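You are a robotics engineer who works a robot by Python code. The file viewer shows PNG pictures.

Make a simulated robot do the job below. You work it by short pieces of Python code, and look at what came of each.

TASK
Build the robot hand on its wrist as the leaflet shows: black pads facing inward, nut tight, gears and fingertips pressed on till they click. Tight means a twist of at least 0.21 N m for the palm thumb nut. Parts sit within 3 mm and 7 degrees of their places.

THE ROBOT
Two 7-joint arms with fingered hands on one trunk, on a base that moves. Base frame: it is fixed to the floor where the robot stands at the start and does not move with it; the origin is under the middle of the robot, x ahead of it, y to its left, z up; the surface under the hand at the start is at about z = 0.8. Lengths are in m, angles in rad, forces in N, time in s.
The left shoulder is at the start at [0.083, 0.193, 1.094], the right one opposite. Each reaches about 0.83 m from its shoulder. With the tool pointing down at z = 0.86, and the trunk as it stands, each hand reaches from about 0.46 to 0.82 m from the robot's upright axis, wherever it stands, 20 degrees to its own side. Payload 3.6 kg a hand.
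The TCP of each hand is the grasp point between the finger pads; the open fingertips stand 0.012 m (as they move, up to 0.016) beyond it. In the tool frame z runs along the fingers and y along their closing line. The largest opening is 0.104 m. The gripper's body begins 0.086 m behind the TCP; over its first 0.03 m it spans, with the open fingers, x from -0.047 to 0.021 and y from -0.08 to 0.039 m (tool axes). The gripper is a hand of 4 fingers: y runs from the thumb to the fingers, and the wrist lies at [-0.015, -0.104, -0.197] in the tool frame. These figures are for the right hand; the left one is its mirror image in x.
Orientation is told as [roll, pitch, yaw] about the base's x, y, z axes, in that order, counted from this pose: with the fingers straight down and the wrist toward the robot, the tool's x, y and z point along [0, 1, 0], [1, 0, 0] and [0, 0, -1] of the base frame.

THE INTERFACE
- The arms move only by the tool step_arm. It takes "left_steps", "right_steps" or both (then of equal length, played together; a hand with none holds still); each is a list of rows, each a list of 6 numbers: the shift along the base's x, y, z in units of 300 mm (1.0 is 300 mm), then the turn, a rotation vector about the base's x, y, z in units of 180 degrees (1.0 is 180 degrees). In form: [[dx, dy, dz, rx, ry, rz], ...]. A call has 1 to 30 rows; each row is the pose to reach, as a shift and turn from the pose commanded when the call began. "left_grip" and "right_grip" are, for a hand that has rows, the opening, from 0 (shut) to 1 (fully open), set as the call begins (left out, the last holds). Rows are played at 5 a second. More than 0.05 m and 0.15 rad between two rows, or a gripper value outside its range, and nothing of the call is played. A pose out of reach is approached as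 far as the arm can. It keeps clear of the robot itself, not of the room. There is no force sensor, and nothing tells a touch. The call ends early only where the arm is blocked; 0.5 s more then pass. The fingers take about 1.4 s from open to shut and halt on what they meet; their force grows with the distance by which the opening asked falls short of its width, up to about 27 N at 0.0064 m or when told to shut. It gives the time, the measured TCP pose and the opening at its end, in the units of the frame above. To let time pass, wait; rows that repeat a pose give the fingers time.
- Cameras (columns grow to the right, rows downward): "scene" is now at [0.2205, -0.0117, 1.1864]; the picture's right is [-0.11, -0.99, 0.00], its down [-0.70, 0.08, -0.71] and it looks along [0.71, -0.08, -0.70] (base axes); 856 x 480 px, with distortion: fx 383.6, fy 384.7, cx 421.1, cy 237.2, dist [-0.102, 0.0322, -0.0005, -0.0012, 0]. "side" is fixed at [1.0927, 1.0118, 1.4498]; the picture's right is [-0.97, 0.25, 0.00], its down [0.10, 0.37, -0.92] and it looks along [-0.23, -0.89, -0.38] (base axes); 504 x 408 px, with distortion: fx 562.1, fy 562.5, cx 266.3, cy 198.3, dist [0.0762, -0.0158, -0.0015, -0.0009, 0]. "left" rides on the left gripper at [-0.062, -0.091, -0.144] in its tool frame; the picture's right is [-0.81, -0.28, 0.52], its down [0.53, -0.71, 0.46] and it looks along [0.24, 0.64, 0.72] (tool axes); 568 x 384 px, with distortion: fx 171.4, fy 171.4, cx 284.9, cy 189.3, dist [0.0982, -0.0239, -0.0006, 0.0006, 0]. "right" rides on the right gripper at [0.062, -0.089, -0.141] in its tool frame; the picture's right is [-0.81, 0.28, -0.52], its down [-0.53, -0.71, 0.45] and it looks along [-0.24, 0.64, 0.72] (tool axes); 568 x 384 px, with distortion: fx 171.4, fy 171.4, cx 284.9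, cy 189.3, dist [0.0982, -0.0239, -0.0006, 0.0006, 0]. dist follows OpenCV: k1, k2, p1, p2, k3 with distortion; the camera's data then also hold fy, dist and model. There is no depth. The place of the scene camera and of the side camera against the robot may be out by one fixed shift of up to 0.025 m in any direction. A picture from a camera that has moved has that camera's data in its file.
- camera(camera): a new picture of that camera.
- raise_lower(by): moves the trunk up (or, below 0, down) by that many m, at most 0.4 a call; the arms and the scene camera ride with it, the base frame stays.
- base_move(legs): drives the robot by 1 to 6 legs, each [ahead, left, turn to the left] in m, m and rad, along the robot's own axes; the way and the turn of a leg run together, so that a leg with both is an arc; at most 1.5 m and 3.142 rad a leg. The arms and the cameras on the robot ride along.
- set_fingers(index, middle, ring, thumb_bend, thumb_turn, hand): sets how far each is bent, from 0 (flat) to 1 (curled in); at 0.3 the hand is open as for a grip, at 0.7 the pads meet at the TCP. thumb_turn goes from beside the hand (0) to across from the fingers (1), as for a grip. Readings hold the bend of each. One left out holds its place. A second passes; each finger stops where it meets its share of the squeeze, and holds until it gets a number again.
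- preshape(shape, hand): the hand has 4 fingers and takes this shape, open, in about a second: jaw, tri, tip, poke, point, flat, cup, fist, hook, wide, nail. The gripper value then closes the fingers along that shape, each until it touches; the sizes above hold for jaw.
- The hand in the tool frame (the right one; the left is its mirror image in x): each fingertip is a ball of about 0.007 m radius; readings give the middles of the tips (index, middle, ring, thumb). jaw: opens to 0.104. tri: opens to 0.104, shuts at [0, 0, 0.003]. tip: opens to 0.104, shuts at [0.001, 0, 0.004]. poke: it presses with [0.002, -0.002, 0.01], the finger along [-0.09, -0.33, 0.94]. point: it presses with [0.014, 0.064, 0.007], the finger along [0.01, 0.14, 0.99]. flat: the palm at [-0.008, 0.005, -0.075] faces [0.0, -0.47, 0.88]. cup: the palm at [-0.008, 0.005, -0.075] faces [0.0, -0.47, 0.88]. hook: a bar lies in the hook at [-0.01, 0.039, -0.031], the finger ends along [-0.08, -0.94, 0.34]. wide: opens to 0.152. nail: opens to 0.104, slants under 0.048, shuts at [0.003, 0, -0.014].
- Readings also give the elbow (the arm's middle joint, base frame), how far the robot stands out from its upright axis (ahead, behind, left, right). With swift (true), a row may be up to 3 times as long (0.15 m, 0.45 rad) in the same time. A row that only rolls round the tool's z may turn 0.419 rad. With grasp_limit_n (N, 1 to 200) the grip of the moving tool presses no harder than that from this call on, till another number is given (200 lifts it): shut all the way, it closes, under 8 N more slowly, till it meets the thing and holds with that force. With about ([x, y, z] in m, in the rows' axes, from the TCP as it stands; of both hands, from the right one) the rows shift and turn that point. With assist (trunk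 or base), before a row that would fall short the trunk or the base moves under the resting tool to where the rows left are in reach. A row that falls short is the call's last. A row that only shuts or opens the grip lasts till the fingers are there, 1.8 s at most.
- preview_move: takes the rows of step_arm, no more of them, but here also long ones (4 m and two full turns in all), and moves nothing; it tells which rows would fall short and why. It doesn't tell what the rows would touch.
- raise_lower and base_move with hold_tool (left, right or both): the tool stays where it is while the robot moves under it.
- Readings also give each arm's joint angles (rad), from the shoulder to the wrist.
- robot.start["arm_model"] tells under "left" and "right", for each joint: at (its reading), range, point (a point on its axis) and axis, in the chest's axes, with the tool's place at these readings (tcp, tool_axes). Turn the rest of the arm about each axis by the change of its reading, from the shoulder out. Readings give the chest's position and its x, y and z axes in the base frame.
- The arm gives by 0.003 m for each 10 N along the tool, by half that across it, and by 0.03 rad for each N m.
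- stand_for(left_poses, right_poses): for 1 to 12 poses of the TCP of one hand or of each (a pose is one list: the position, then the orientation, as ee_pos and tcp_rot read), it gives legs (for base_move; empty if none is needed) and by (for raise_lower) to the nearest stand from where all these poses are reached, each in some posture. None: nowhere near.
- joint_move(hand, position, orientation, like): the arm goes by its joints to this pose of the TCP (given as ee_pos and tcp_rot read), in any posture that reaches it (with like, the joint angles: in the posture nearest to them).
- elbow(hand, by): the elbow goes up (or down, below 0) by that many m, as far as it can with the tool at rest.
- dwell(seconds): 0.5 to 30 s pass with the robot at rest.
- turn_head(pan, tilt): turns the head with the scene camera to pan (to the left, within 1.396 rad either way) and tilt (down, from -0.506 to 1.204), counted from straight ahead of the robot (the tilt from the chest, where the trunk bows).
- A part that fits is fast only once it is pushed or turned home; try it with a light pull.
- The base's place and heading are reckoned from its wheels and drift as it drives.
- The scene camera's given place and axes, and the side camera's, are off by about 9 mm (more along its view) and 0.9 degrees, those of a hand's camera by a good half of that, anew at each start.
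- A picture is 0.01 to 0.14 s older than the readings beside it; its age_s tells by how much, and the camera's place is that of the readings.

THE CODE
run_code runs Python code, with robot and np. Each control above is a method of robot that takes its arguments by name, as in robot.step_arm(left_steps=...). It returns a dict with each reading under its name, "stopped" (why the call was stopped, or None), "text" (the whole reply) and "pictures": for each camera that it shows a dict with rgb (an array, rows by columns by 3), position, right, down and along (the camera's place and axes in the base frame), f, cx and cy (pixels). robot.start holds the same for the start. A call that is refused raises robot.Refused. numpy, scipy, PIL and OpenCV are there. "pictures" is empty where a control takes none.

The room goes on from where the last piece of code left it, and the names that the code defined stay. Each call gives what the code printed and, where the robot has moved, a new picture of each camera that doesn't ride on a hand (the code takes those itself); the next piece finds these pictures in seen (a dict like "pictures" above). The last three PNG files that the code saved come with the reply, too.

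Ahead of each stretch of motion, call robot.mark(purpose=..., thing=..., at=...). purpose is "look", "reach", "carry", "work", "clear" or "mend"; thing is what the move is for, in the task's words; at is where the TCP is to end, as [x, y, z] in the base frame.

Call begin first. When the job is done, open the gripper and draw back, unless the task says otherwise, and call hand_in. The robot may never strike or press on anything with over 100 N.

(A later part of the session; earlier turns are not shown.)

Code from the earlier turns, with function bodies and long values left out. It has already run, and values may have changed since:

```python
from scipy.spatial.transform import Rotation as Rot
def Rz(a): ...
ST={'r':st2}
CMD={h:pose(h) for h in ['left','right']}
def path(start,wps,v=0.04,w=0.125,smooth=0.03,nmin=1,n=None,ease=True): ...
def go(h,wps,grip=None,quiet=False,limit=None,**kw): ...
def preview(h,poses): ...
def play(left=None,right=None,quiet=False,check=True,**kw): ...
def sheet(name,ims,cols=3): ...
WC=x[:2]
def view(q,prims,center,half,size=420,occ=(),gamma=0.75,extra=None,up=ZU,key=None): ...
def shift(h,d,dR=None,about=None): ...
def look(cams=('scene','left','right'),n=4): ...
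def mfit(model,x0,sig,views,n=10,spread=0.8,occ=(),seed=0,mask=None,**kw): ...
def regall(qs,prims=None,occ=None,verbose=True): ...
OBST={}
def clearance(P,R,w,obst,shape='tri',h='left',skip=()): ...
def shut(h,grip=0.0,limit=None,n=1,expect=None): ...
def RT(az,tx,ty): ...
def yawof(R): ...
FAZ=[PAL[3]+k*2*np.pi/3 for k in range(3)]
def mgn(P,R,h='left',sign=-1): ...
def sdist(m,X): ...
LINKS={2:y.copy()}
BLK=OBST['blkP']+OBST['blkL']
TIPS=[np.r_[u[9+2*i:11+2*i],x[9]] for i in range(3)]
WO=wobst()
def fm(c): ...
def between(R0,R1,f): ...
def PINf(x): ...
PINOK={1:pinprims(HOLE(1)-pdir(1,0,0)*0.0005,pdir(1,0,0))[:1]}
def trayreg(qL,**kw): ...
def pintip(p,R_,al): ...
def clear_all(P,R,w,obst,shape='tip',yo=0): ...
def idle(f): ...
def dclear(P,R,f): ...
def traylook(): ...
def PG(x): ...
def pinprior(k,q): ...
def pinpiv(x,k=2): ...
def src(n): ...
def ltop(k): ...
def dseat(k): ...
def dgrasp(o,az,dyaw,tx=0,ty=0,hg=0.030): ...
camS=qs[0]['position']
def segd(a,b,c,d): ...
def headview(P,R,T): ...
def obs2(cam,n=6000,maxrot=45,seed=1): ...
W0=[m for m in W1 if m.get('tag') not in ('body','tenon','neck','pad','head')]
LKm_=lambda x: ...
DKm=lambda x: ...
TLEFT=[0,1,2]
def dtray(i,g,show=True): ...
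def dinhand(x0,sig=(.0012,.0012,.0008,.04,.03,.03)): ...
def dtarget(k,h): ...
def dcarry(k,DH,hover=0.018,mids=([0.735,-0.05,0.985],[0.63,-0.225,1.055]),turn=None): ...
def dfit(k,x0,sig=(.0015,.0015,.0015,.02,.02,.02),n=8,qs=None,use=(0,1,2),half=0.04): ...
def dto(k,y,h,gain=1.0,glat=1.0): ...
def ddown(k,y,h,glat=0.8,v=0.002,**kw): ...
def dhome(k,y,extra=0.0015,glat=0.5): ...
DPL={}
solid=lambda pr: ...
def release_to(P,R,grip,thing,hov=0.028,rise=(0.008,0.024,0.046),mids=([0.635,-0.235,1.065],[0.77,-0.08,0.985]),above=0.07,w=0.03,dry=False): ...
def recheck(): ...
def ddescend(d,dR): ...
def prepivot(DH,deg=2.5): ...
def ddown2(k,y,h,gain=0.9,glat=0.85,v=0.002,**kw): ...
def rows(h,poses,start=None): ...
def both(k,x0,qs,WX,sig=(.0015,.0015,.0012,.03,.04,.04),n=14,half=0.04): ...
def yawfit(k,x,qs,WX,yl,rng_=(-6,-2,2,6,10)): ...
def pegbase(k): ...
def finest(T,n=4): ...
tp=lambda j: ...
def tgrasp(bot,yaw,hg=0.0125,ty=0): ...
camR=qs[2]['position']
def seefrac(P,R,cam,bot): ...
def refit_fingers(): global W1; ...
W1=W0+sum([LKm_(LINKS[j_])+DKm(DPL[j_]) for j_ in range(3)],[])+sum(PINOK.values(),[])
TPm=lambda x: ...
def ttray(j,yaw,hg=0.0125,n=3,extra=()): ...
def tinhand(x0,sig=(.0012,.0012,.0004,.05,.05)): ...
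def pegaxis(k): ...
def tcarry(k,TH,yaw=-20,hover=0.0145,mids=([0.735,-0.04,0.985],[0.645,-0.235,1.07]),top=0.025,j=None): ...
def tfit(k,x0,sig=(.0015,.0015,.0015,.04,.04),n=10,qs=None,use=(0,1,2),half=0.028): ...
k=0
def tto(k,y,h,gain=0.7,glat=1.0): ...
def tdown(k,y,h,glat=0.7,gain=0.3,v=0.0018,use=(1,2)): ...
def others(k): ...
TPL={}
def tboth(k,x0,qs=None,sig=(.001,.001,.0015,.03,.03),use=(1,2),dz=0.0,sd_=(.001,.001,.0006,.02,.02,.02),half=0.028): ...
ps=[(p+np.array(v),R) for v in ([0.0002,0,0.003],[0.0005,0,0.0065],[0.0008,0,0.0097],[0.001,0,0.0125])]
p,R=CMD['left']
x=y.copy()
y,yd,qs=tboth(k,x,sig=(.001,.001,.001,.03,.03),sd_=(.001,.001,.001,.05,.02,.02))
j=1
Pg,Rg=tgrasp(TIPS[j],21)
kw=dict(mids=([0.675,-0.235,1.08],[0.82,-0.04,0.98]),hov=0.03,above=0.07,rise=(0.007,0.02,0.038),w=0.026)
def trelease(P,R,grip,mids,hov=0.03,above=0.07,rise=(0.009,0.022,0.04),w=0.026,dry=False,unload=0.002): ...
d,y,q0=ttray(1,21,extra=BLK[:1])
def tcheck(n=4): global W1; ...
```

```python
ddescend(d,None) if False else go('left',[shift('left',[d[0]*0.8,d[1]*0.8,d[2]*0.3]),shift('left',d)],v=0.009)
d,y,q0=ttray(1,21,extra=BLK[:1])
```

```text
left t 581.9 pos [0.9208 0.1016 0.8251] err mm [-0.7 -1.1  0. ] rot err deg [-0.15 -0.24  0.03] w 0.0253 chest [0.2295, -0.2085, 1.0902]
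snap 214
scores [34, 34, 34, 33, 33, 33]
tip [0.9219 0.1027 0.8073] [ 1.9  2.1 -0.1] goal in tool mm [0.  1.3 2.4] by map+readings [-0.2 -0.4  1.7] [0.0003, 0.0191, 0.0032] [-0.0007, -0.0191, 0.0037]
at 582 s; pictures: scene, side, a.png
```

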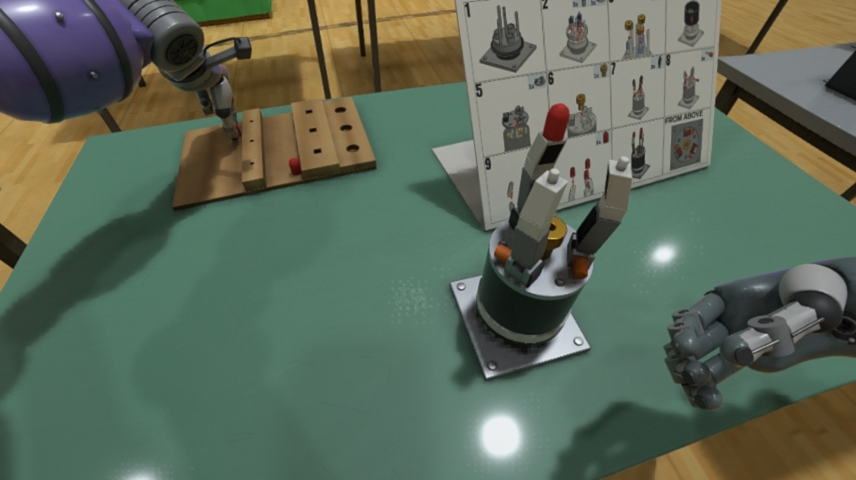

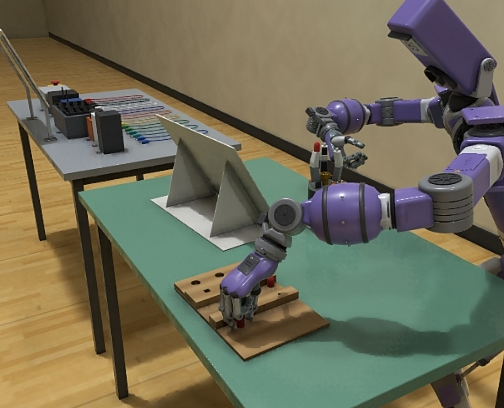

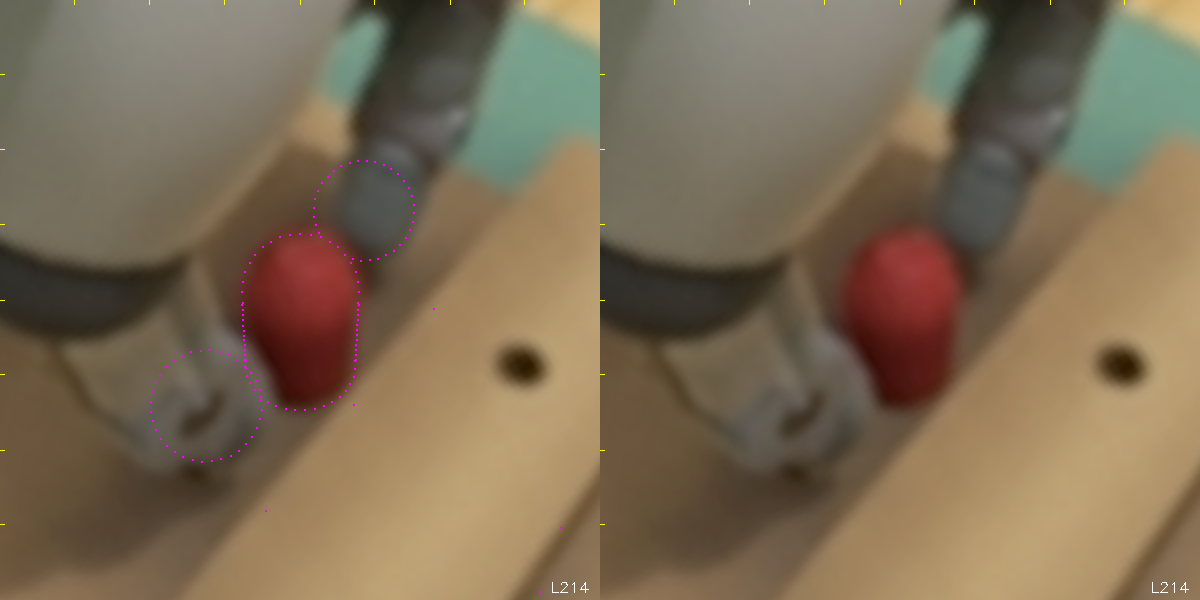

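```python
R=CMD['left'][1]
play(left=[shift('left',R@[0,0.0005,0.0018])],quiet=True)
shut('left',0.0,8,expect=0.016)
y,TH=tinhand(y)
```

```text
left t 583.7 pos [0.921  0.1028 0.8233] err mm [-0.9 -0.1  0. ] rot err deg [-0.15 -0.24  0.03] w 0.0138 chest [0.2295, -0.2085, 1.0902]
[[-0.0013, 0.0111, 0.0042], [0.0097, -0.0042, -0.0486], [0.0254, -0.0073, -0.0575], [-0.0004, -0.0148, 0.0037]]
snap 215
scores [39, 39, 39, 38, 37, 35]
tip [0.9223 0.1006 0.8069] [-1.1 -0. ] bottom in tool [-0.3 -0.9 15. ] grip point [-0.2 -1.1  2.5]
at 584 s; pictures: scene, side, a.png
```

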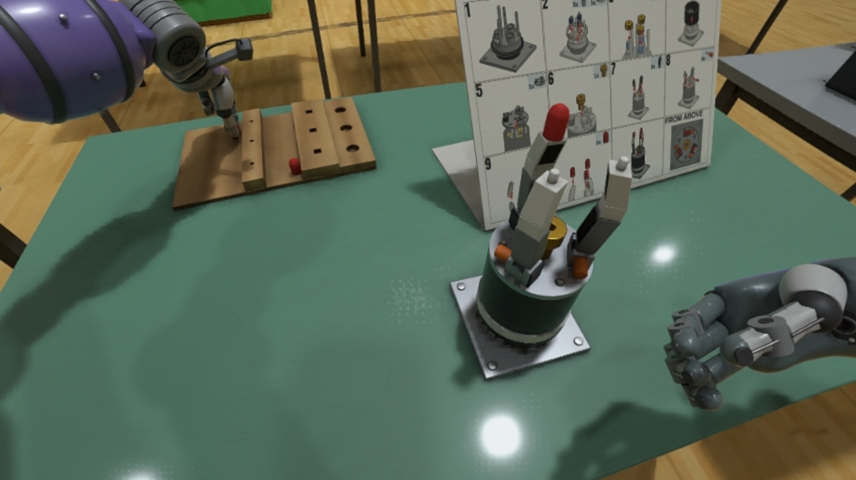

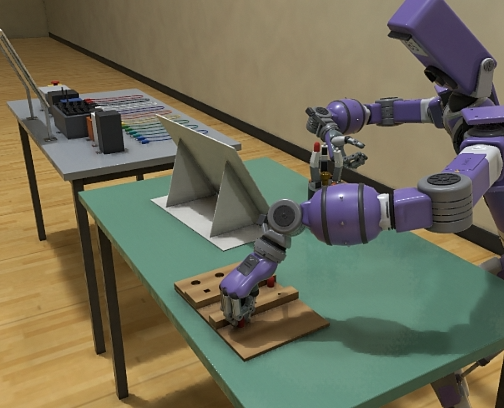

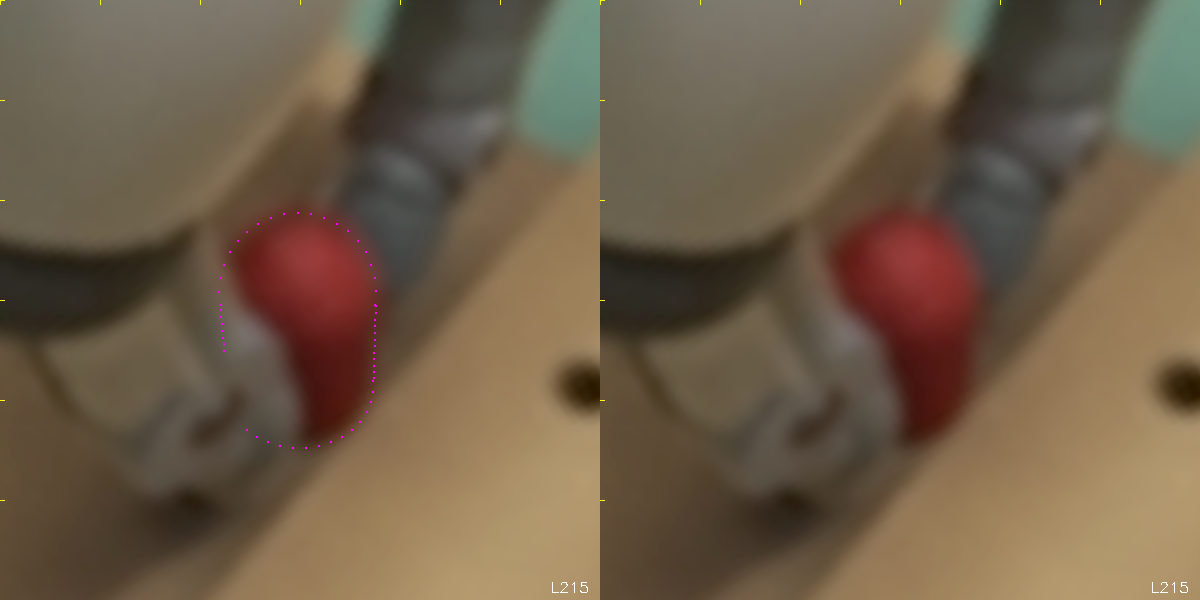

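```python
k=2;j=1
ps=tcarry(k,TH,j=j,mids=([0.80,-0.04,0.99],[0.612,-0.28,1.092]),top=0.028)
for P,R in ps[-9:]:
    c=P+R@TH[0];print(P.round(3),round(yawof(R)),round(min(min(sdist(m,np.array([c+[0,0,0.008]]))[0] for m in ms) for ms in WO.values())*1000-11),fm(clearance(P,R,0.014,WO,'tip')),mgn(P,R))
print(preview('left',ps)['text'][:200])
```

```text
22 hand 13.8dCC0 part [51.9 37.3 32.3 21. ] margin [0.92, 0.83, 0.58, 0.44, 0.33, 0.2, 0.24, 0.31, 0.31]
[ 0.712 -0.152  1.038] -2 148 132.9lef0 0.27
[ 0.69 -0.18  1.05] -4 135 133.8tAA3 0.22
[ 0.668 -0.208  1.062] -6 102 103.8tAA3 0.2
[ 0.646 -0.237  1.074] -8 72 77.3tAA3 0.2
[ 0.624 -0.265  1.085] -11 52 54.8tAA0 0.21
[ 0.607 -0.297  1.088] -14 37 37.2tAA0 0.24
[ 0.597 -0.332  1.08 ] -17 32 31.7tAA0 0.25
[ 0.589 -0.359  1.064] -20 21 29.7dCC0 0.28
[ 0.589 -0.359  1.046] -20 3 13.8dCC0 0.31
left hand would fall short: row 20 (row 20: the arm would meet the robot's body; short by 0.036 m and 0.052 rad; another posture of the arm reaches the last pose; with assist the robot looks for a pla
at 584 s; pictures: scene, side
```

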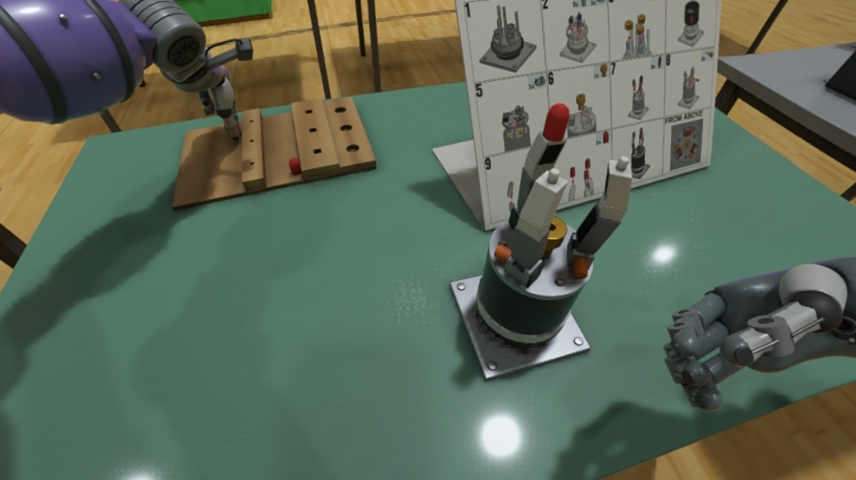

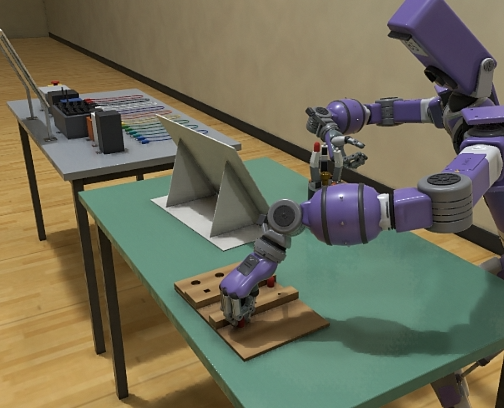

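```python
for yw in (-35,-45,-55):
    ps=tcarry(k,TH,yaw=yw,j=j,mids=([0.80,-0.04,0.99],[0.612,-0.28,1.088]),top=0.026)
    P,R=ps[-1];ex=[(P-[0,0,0.025],R),(P+[0,0,0.03],R)]
    print(yw,preview('left',ps+ex)['text'][:120],seefrac(P,R,camR,P+R@TH[0]),seefrac(P,R,camS,P+R@TH[0]))
```

```text
21 hand 13.8dCC0 part [54.  37.1 29.2 21. ] margin [0.92, 0.83, 0.6, 0.48, 0.33, 0.31, 0.3, 0.38]
-35 every row is in reach
left fingertips at the last pose, as now bent (base frame): [[0.596, -0.366, 1.072], [0.589, -0.34 [5, 3] [3, 5]
21 hand 13.8dCC0 part [54.  37.1 29.2 21. ] margin [0.92, 0.83, 0.62, 0.52, 0.36, 0.34, 0.4, 0.43]
-45 every row is in reach
left fingertips at the last pose, as now bent (base frame): [[0.594, -0.368, 1.072], [0.591, -0.35 [5, 2] [0, 5]
21 hand 13.8dCC0 part [54.1 37.1 29.1 21. ] margin [0.92, 0.83, 0.63, 0.55, 0.4, 0.35, 0.44, 0.44]
-55 every row is in reach
left fingertips at the last pose, as now bent (base frame): [[0.593, -0.369, 1.072], [0.592, -0.35 [5, 1] [0, 5]
at 584 s; pictures: scene, side
```

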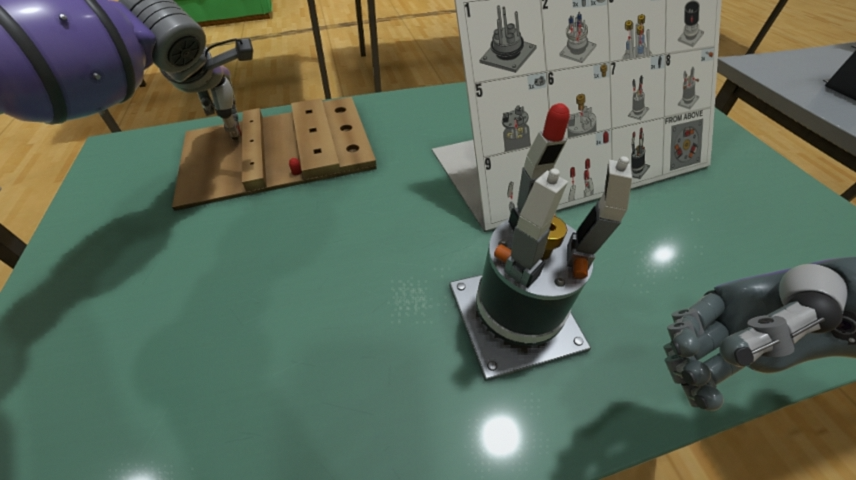

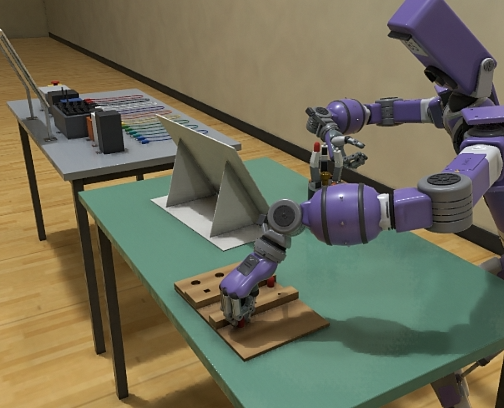

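```python
ps=tcarry(k,TH,yaw=-48,j=j,mids=([0.80,-0.04,0.99],[0.612,-0.28,1.088]),top=0.026)
play(left=ps);print(ST['r']['left_fingertips'])
y,qs=tfit(k,np.r_[pegbase(k)+[0,0,0.0145],0,0],use=(1,2),n=14)
```

```text
21 hand 13.8dCC0 part [54.  37.1 29.1 21. ] margin [0.92, 0.83, 0.62, 0.53, 0.38, 0.35, 0.42, 0.43]
left t 588.3 pos [ 0.5879 -0.3579  1.0473] err mm [-0.5  1.3  1.4] rot err deg [-0.17 -0.09 -0.02] w 0.0135 chest [0.2284, -0.2095, 1.0912]
[[-0.0013, 0.0125, 0.0043], [0.0088, -0.0023, -0.0588], [0.0243, -0.0045, -0.0655], [0.0001, -0.0142, 0.0013]]
snap 216
S216 reg shift [ 0.32 -1.79] ; L216 reg shift [-0.41 -0.95] [-1.   2.8 -0.2]; R216 reg shift [-0.11  0.12] ; 
scores [68, 68, 67, 67, 54, 49, 47, 46, 45, 45, 41, 40, 33, 25]
bottom from peg base mm [-1.2  2.6 17.9] tilt [ 1.  -2.4] sd [0.15 0.27 0.12] [0.7 1.2]
at 588 s; pictures: scene, side, a.png
```

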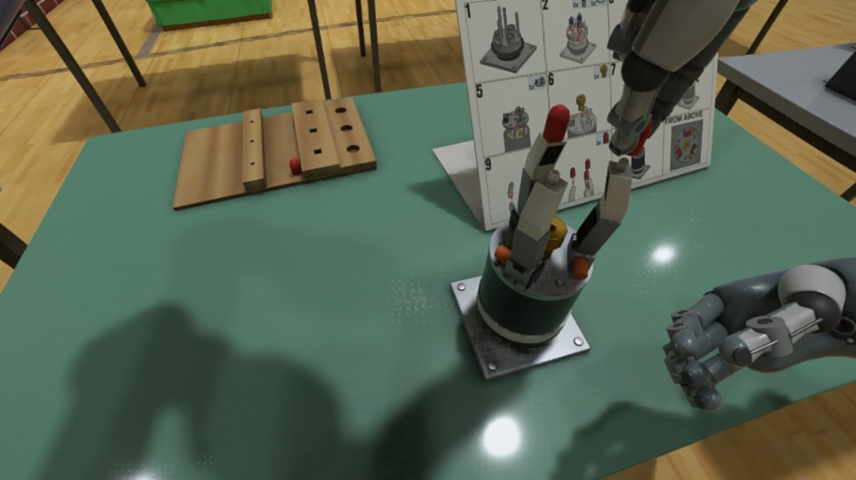

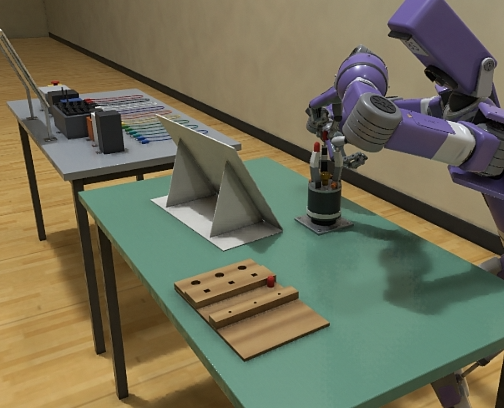

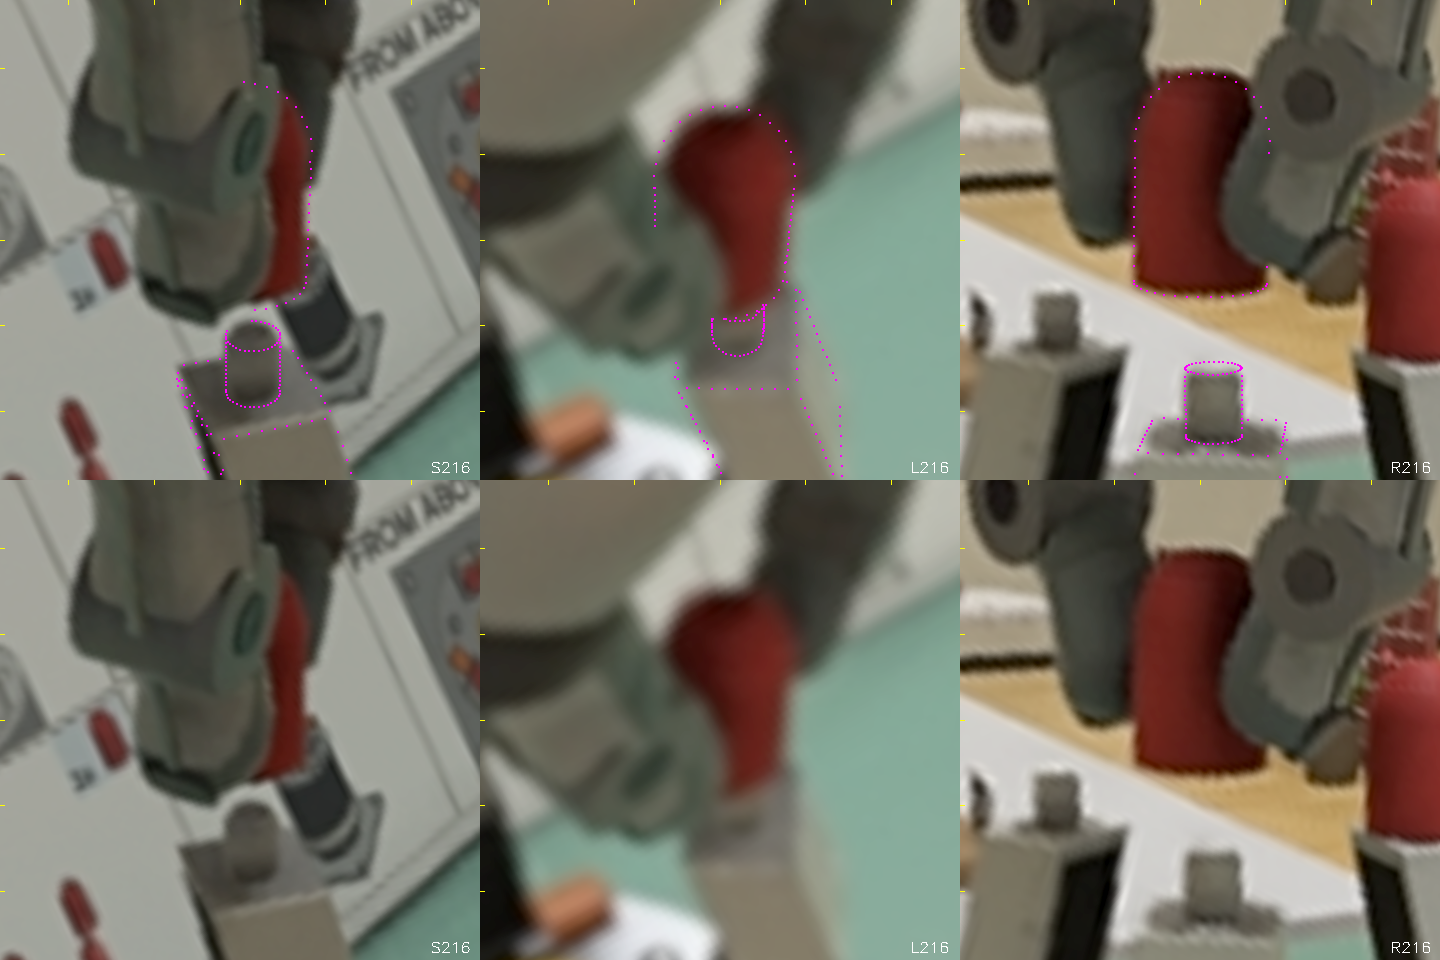

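```python
tg,x=tto(k,y,0.011,gain=0.5)
go('left',[(tg[0]+[0,0,0.003],tg[1]),tg],v=0.003,w=0.02,smooth=0.001)
y,qs=tfit(k,x,sig=(.001,.001,.001,.02,.02),n=12)
```

```text
left t 589.4 pos [ 0.5899 -0.3637  1.0402] err mm [ 0.5 -2.2  1.1] rot err deg [-0.05  0.37 -0.13] w 0.0116 chest [0.2295, -0.2086, 1.0893]
snap 217
S217 reg shift [ 0.41 -2.26] ; L217 reg shift [-0.88 -1.22] [-1.3  3.4 -0.1]; R217 reg shift [-0.13 -0.09] ; 
scores [83, 83, 82, 82, 82, 82, 82, 80, 44, 40, 39, 25]
bottom from peg base mm [-0.3 -1.6 10.3] tilt [ 0.2 -0.9] sd [0.12 0.15 0.1 ] [0.6 0.7]
at 589 s; pictures: scene, side, a.png
```

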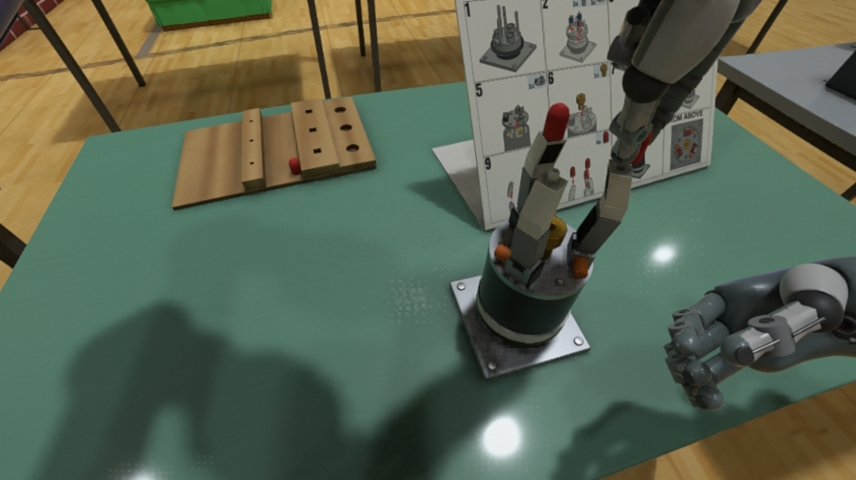

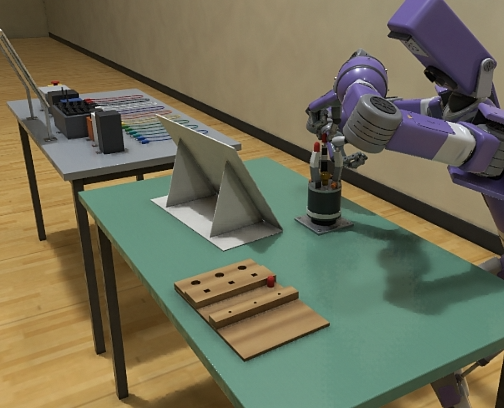

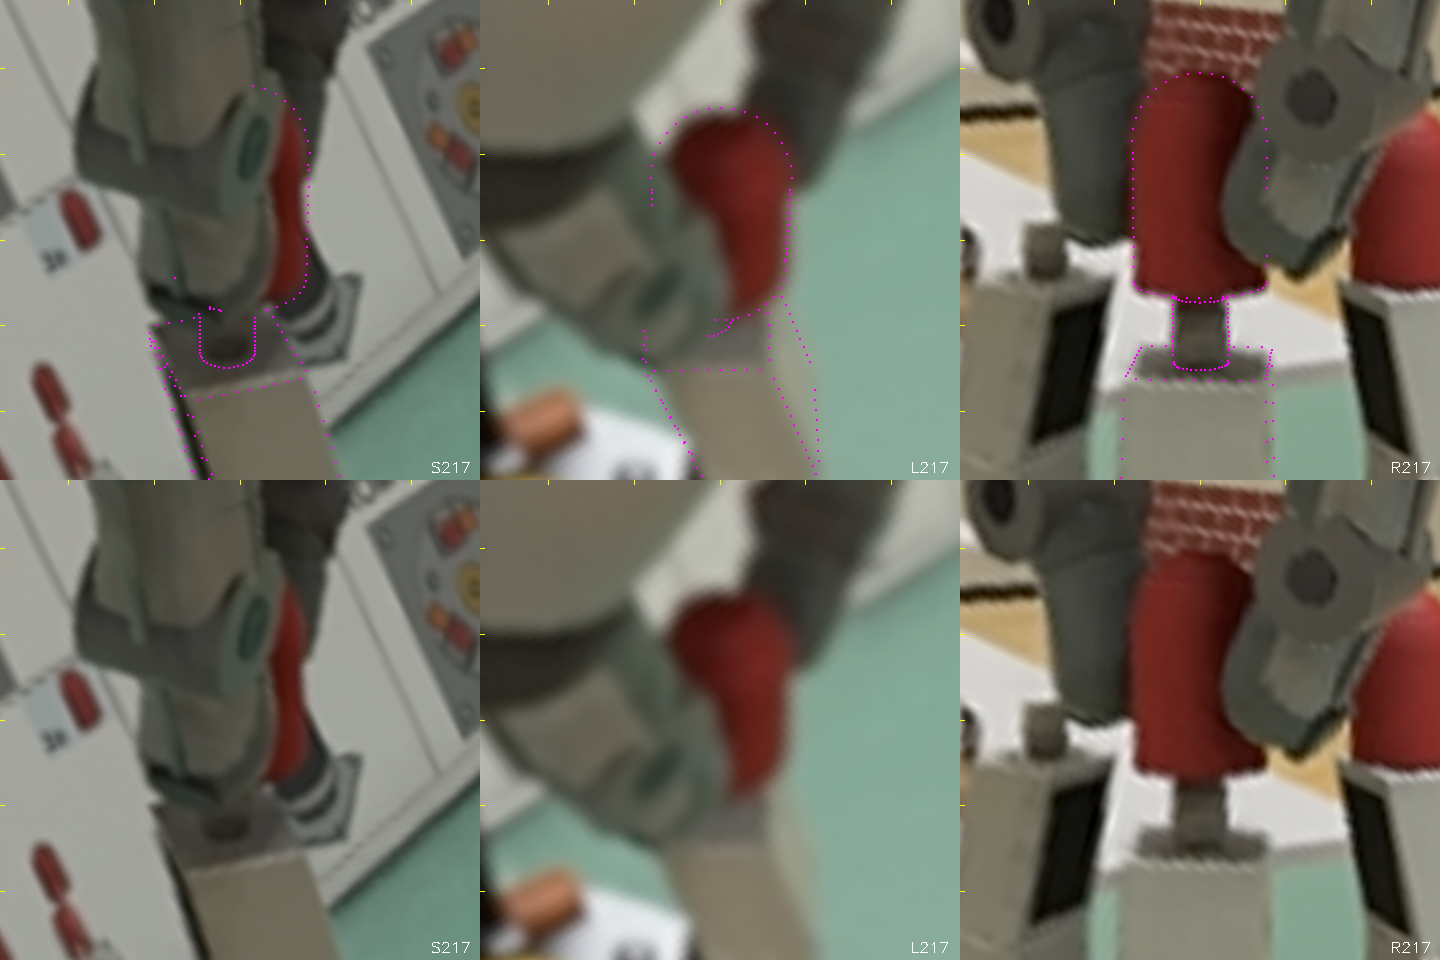

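```python
t1,_=tto(k,y,0.0101,0.3,0.8);t2,x=tto(k,y,0.0052,0.3,0.8)
play(left=[t1]+path(t1,[t2],v=0.0017,ease=False));print(ST['r']['left_fingertips'])
x[2]+=0.0015
y,yd,qs=tboth(k,x,use=(0,1,2))
```

```text
left t 590.4 pos [ 0.5892 -0.3612  1.0354] err mm [-0.4 -1.1  1.4] rot err deg [-0.31 -0.27 -0.13] w 0.0117 chest [0.2293, -0.2084, 1.0894]
[[-0.0013, 0.0125, 0.0043], [0.0088, -0.0023, -0.0588], [0.0243, -0.0045, -0.0655], [-0.0008, -0.0142, 0.0029]]
snap 218
S218 reg shift [ 0.4  -2.14] ; L218 reg shift [ 0.76 -0.16] [0.4 2.4 1.3]; R218 reg shift [-0.18 -0.07] ; 
scores [221, 213, 205, 200, 191, 188, 184, 177, 174, 154, 134, 130]
scores [90, 89, 89, 89, 89, 89, 88, 88, 87, 64, 58, 51]
peg base moved [ 0.3 -0.6  1.4] link tilt [ 1.  -0.5] link bottom up 1.3
tip bottom from peg base mm [-0.3  0.1  4.9] tilt [-2.8 -1.7] sd [0.14 0.17 0.1 ]
at 590 s; pictures: scene, side, a.png
```

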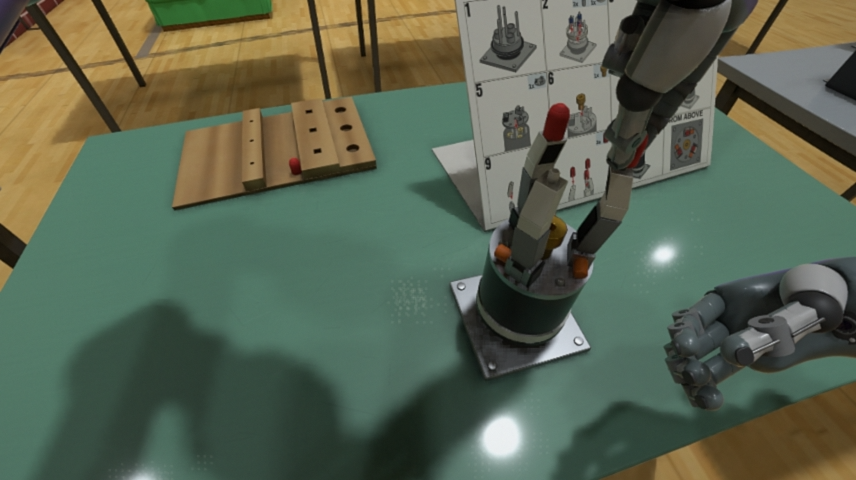

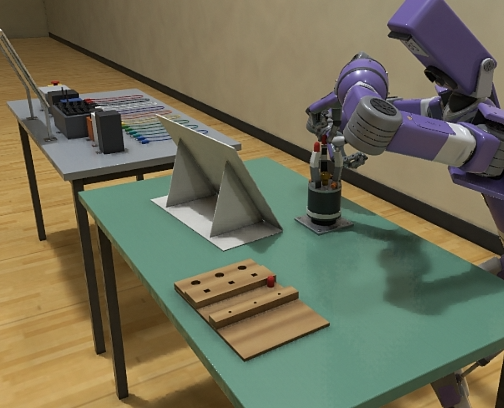

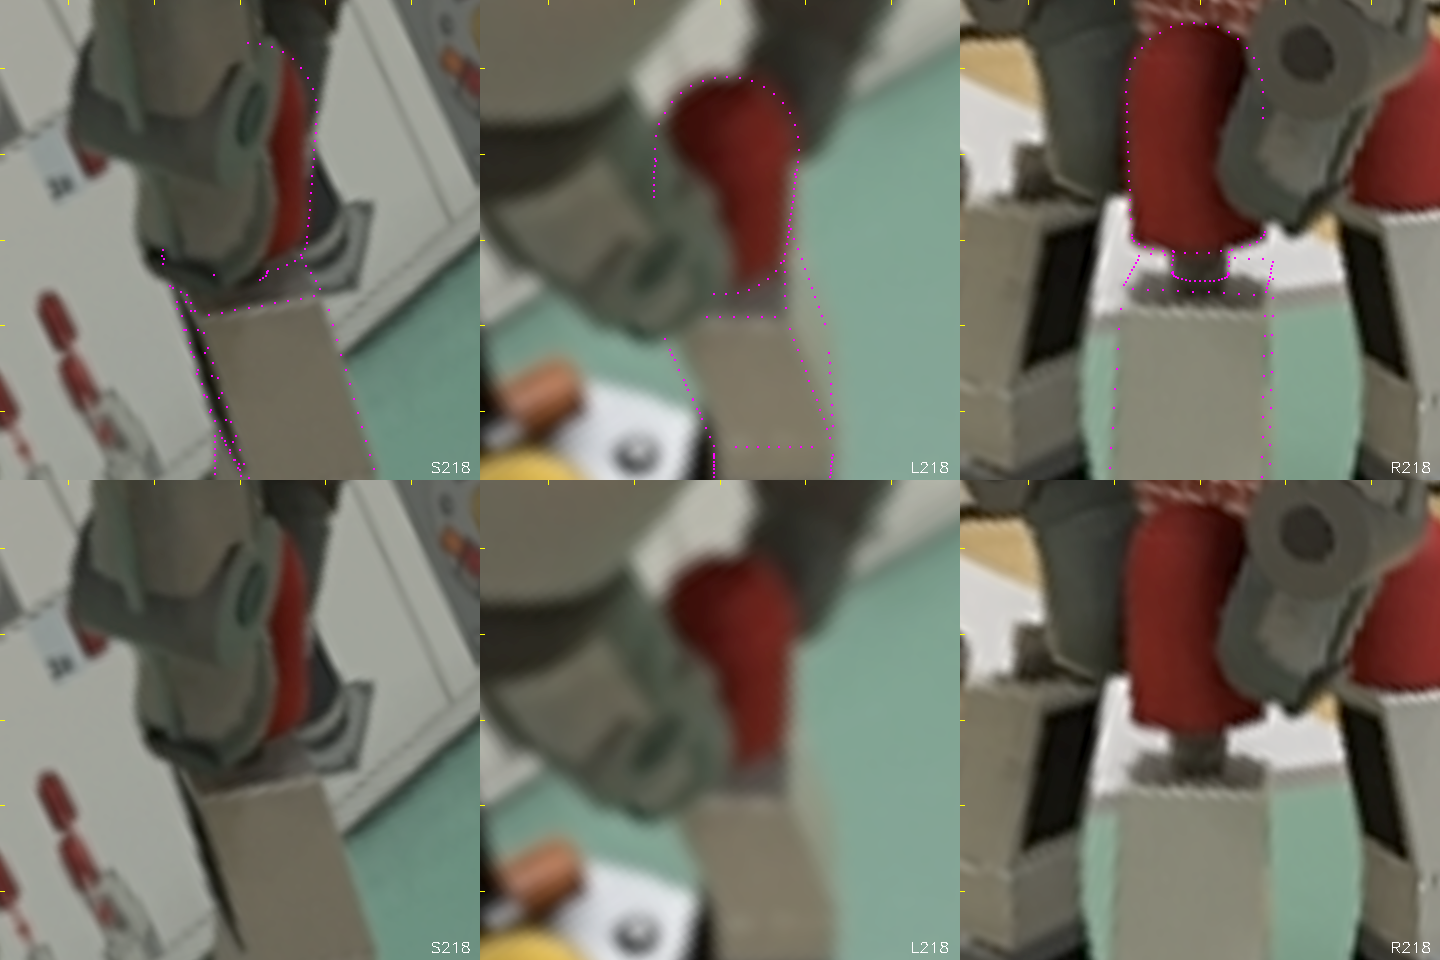

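```python
def tpress(k,depth,lat=(-0.0008,0.0004),limit=17):
    p,R=CMD['left']
    robot.mark(purpose='work',thing='press the red fingertip on till it clicks',at=[float(v) for v in p-[0,0,0.006]])
    fr=(0.04,0.2,0.38,0.56,0.72,0.87,1.0)
    play(left=[(p+np.r_[np.array(lat)*min(1,f*2),-depth*f],R) for f in fr],left_grip=0.0,grasp_limit_n=limit);print(ST['r']['left_fingertips'])
    x=np.r_[pegbase(k)+[0,0,0.001],0,0]
    return tboth(k,x,sig=(.0013,.0013,.0015,.03,.03),use=(0,1,2),dz=-0.0004,sd_=(.001,.001,.0003,.03,.02,.02))
y,yd,qs=tpress(k,0.0118)
```

```text
left t 592.2 pos [ 0.5883 -0.3603  1.0284] err mm [-0.5 -0.6  6.2] rot err deg [-0.56 -0.42 -0.07] w 0.0111 chest [0.2292, -0.2089, 1.0895]
[[-0.0012, 0.0106, 0.004], [0.0088, -0.0023, -0.0588], [0.0243, -0.0045, -0.0655], [0.0004, -0.0126, 0.002]]
snap 219
S219 reg shift [ 0.26 -2.07] ; L219 reg shift [-0.52 -0.88] [-0.8  2.3 -0.2]; R219 reg shift [-0.19  0.15] ; 
scores [160, 159, 157, 156, 154, 152, 152, 147, 143, 140, 131, 128]
scores [61, 61, 61, 60, 59, 59, 58, 57, 55, 55, 53, 50]
peg base moved [-0.3  0.1  0.7] link tilt [-0.6  0.5] link bottom up 0.6
tip bottom from peg base mm [-0.   0.4 -0.2] tilt [ 0.2 -3.3] sd [0.19 0.26 0.12]
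at 592 s; pictures: scene, side, a.png
```

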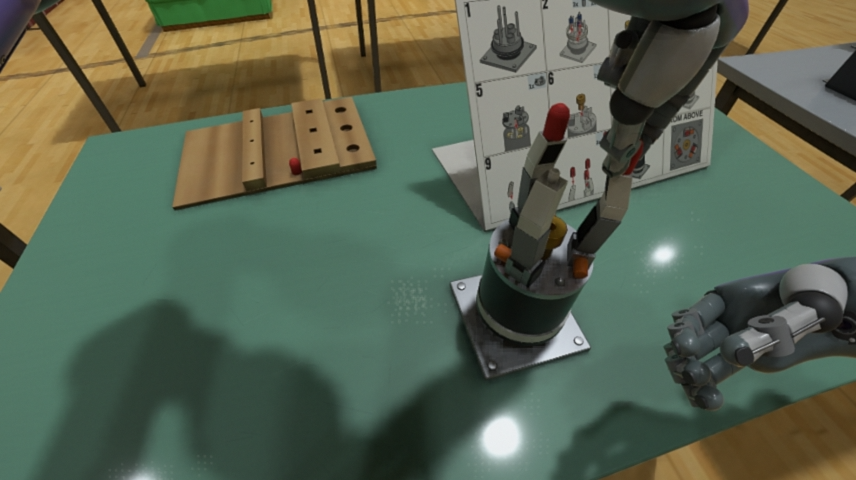

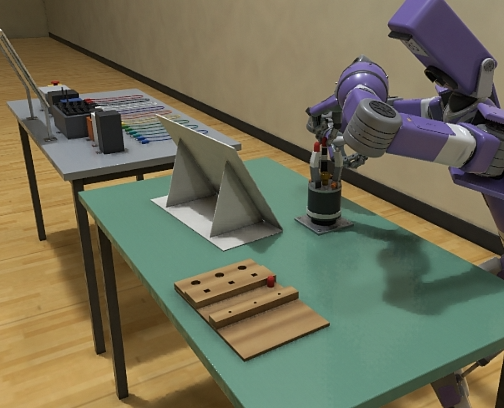

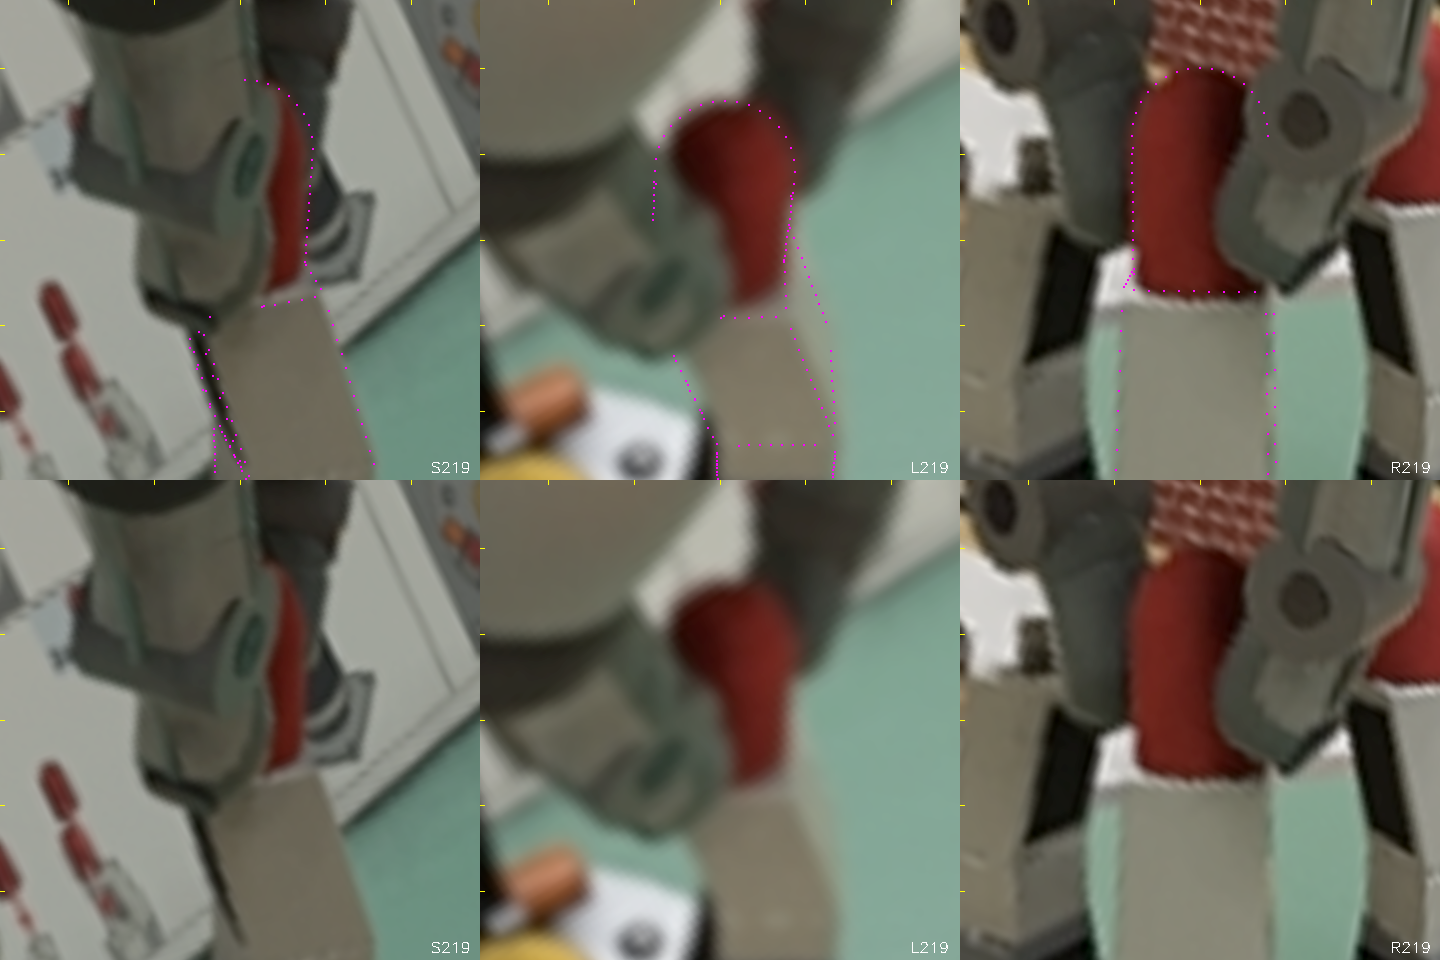

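```python
def tpull(k,y,up=0.0097):
    p,R=CMD['left']
    robot.mark(purpose='work',thing='try the red fingertip with a light pull',at=[float(v) for v in p+[0,0,up]])
    play(left=[(p+np.r_[np.array([0.0006,0])*f,up*f],R) for f in (0.3,0.6,0.82,1.0)]);print(ST['r']['left_fingertips'])
    x=y.copy();x[2]+=0.0025
    y2,yd,qs=tboth(k,x,sig=(.001,.001,.002,.03,.03),use=(0,1,2),dz=0.002,sd_=(.001,.001,.0015,.04,.02,.02))
    print('tip rose',round((y2[2]-y[2])*1000,1))
    sheet('b.png',[view(q,None,dseat(k)+[0,0,0.022],0.05,size=600,gamma=0.8) for q in (qs[0],qs[2])],2)
    return y2,yd,qs
y2,yd,qs=tpull(k,y)
```

```text
left t 593.4 pos [ 0.5886 -0.3604  1.0331] err mm [-0.8 -0.7  1.2] rot err deg [-0.1  -0.16 -0.13] w 0.0106 chest [0.2299, -0.2085, 1.0887]
[[-0.0012, 0.0106, 0.004], [0.0088, -0.0023, -0.0588], [0.0243, -0.0045, -0.0655], [-0.0023, -0.0129, 0.0018]]
snap 220
S220 reg shift [ 0.32 -2.24] ; L220 reg shift [ 0.62 -1.42] [ 0.1  3.6 -0. ]; R220 reg shift [-0.14 -0.1 ] ; 
scores [175, 174, 173, 156, 148, 143, 142, 136, 118, 114, 114, 113]
scores [65, 64, 64, 64, 61, 59, 45, 45, 45, 40, 40, 38]
peg base moved [-1.2 -1.3  3.2] link tilt [-1.  -0.6] link bottom up 3.0
tip bottom from peg base mm [-0.1  0.7 -0.1] tilt [ 0.4 -3.6] sd [0.16 0.22 0.14]
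tip rose 2.7
at 593 s; pictures: scene, side, a.png, b.png
```

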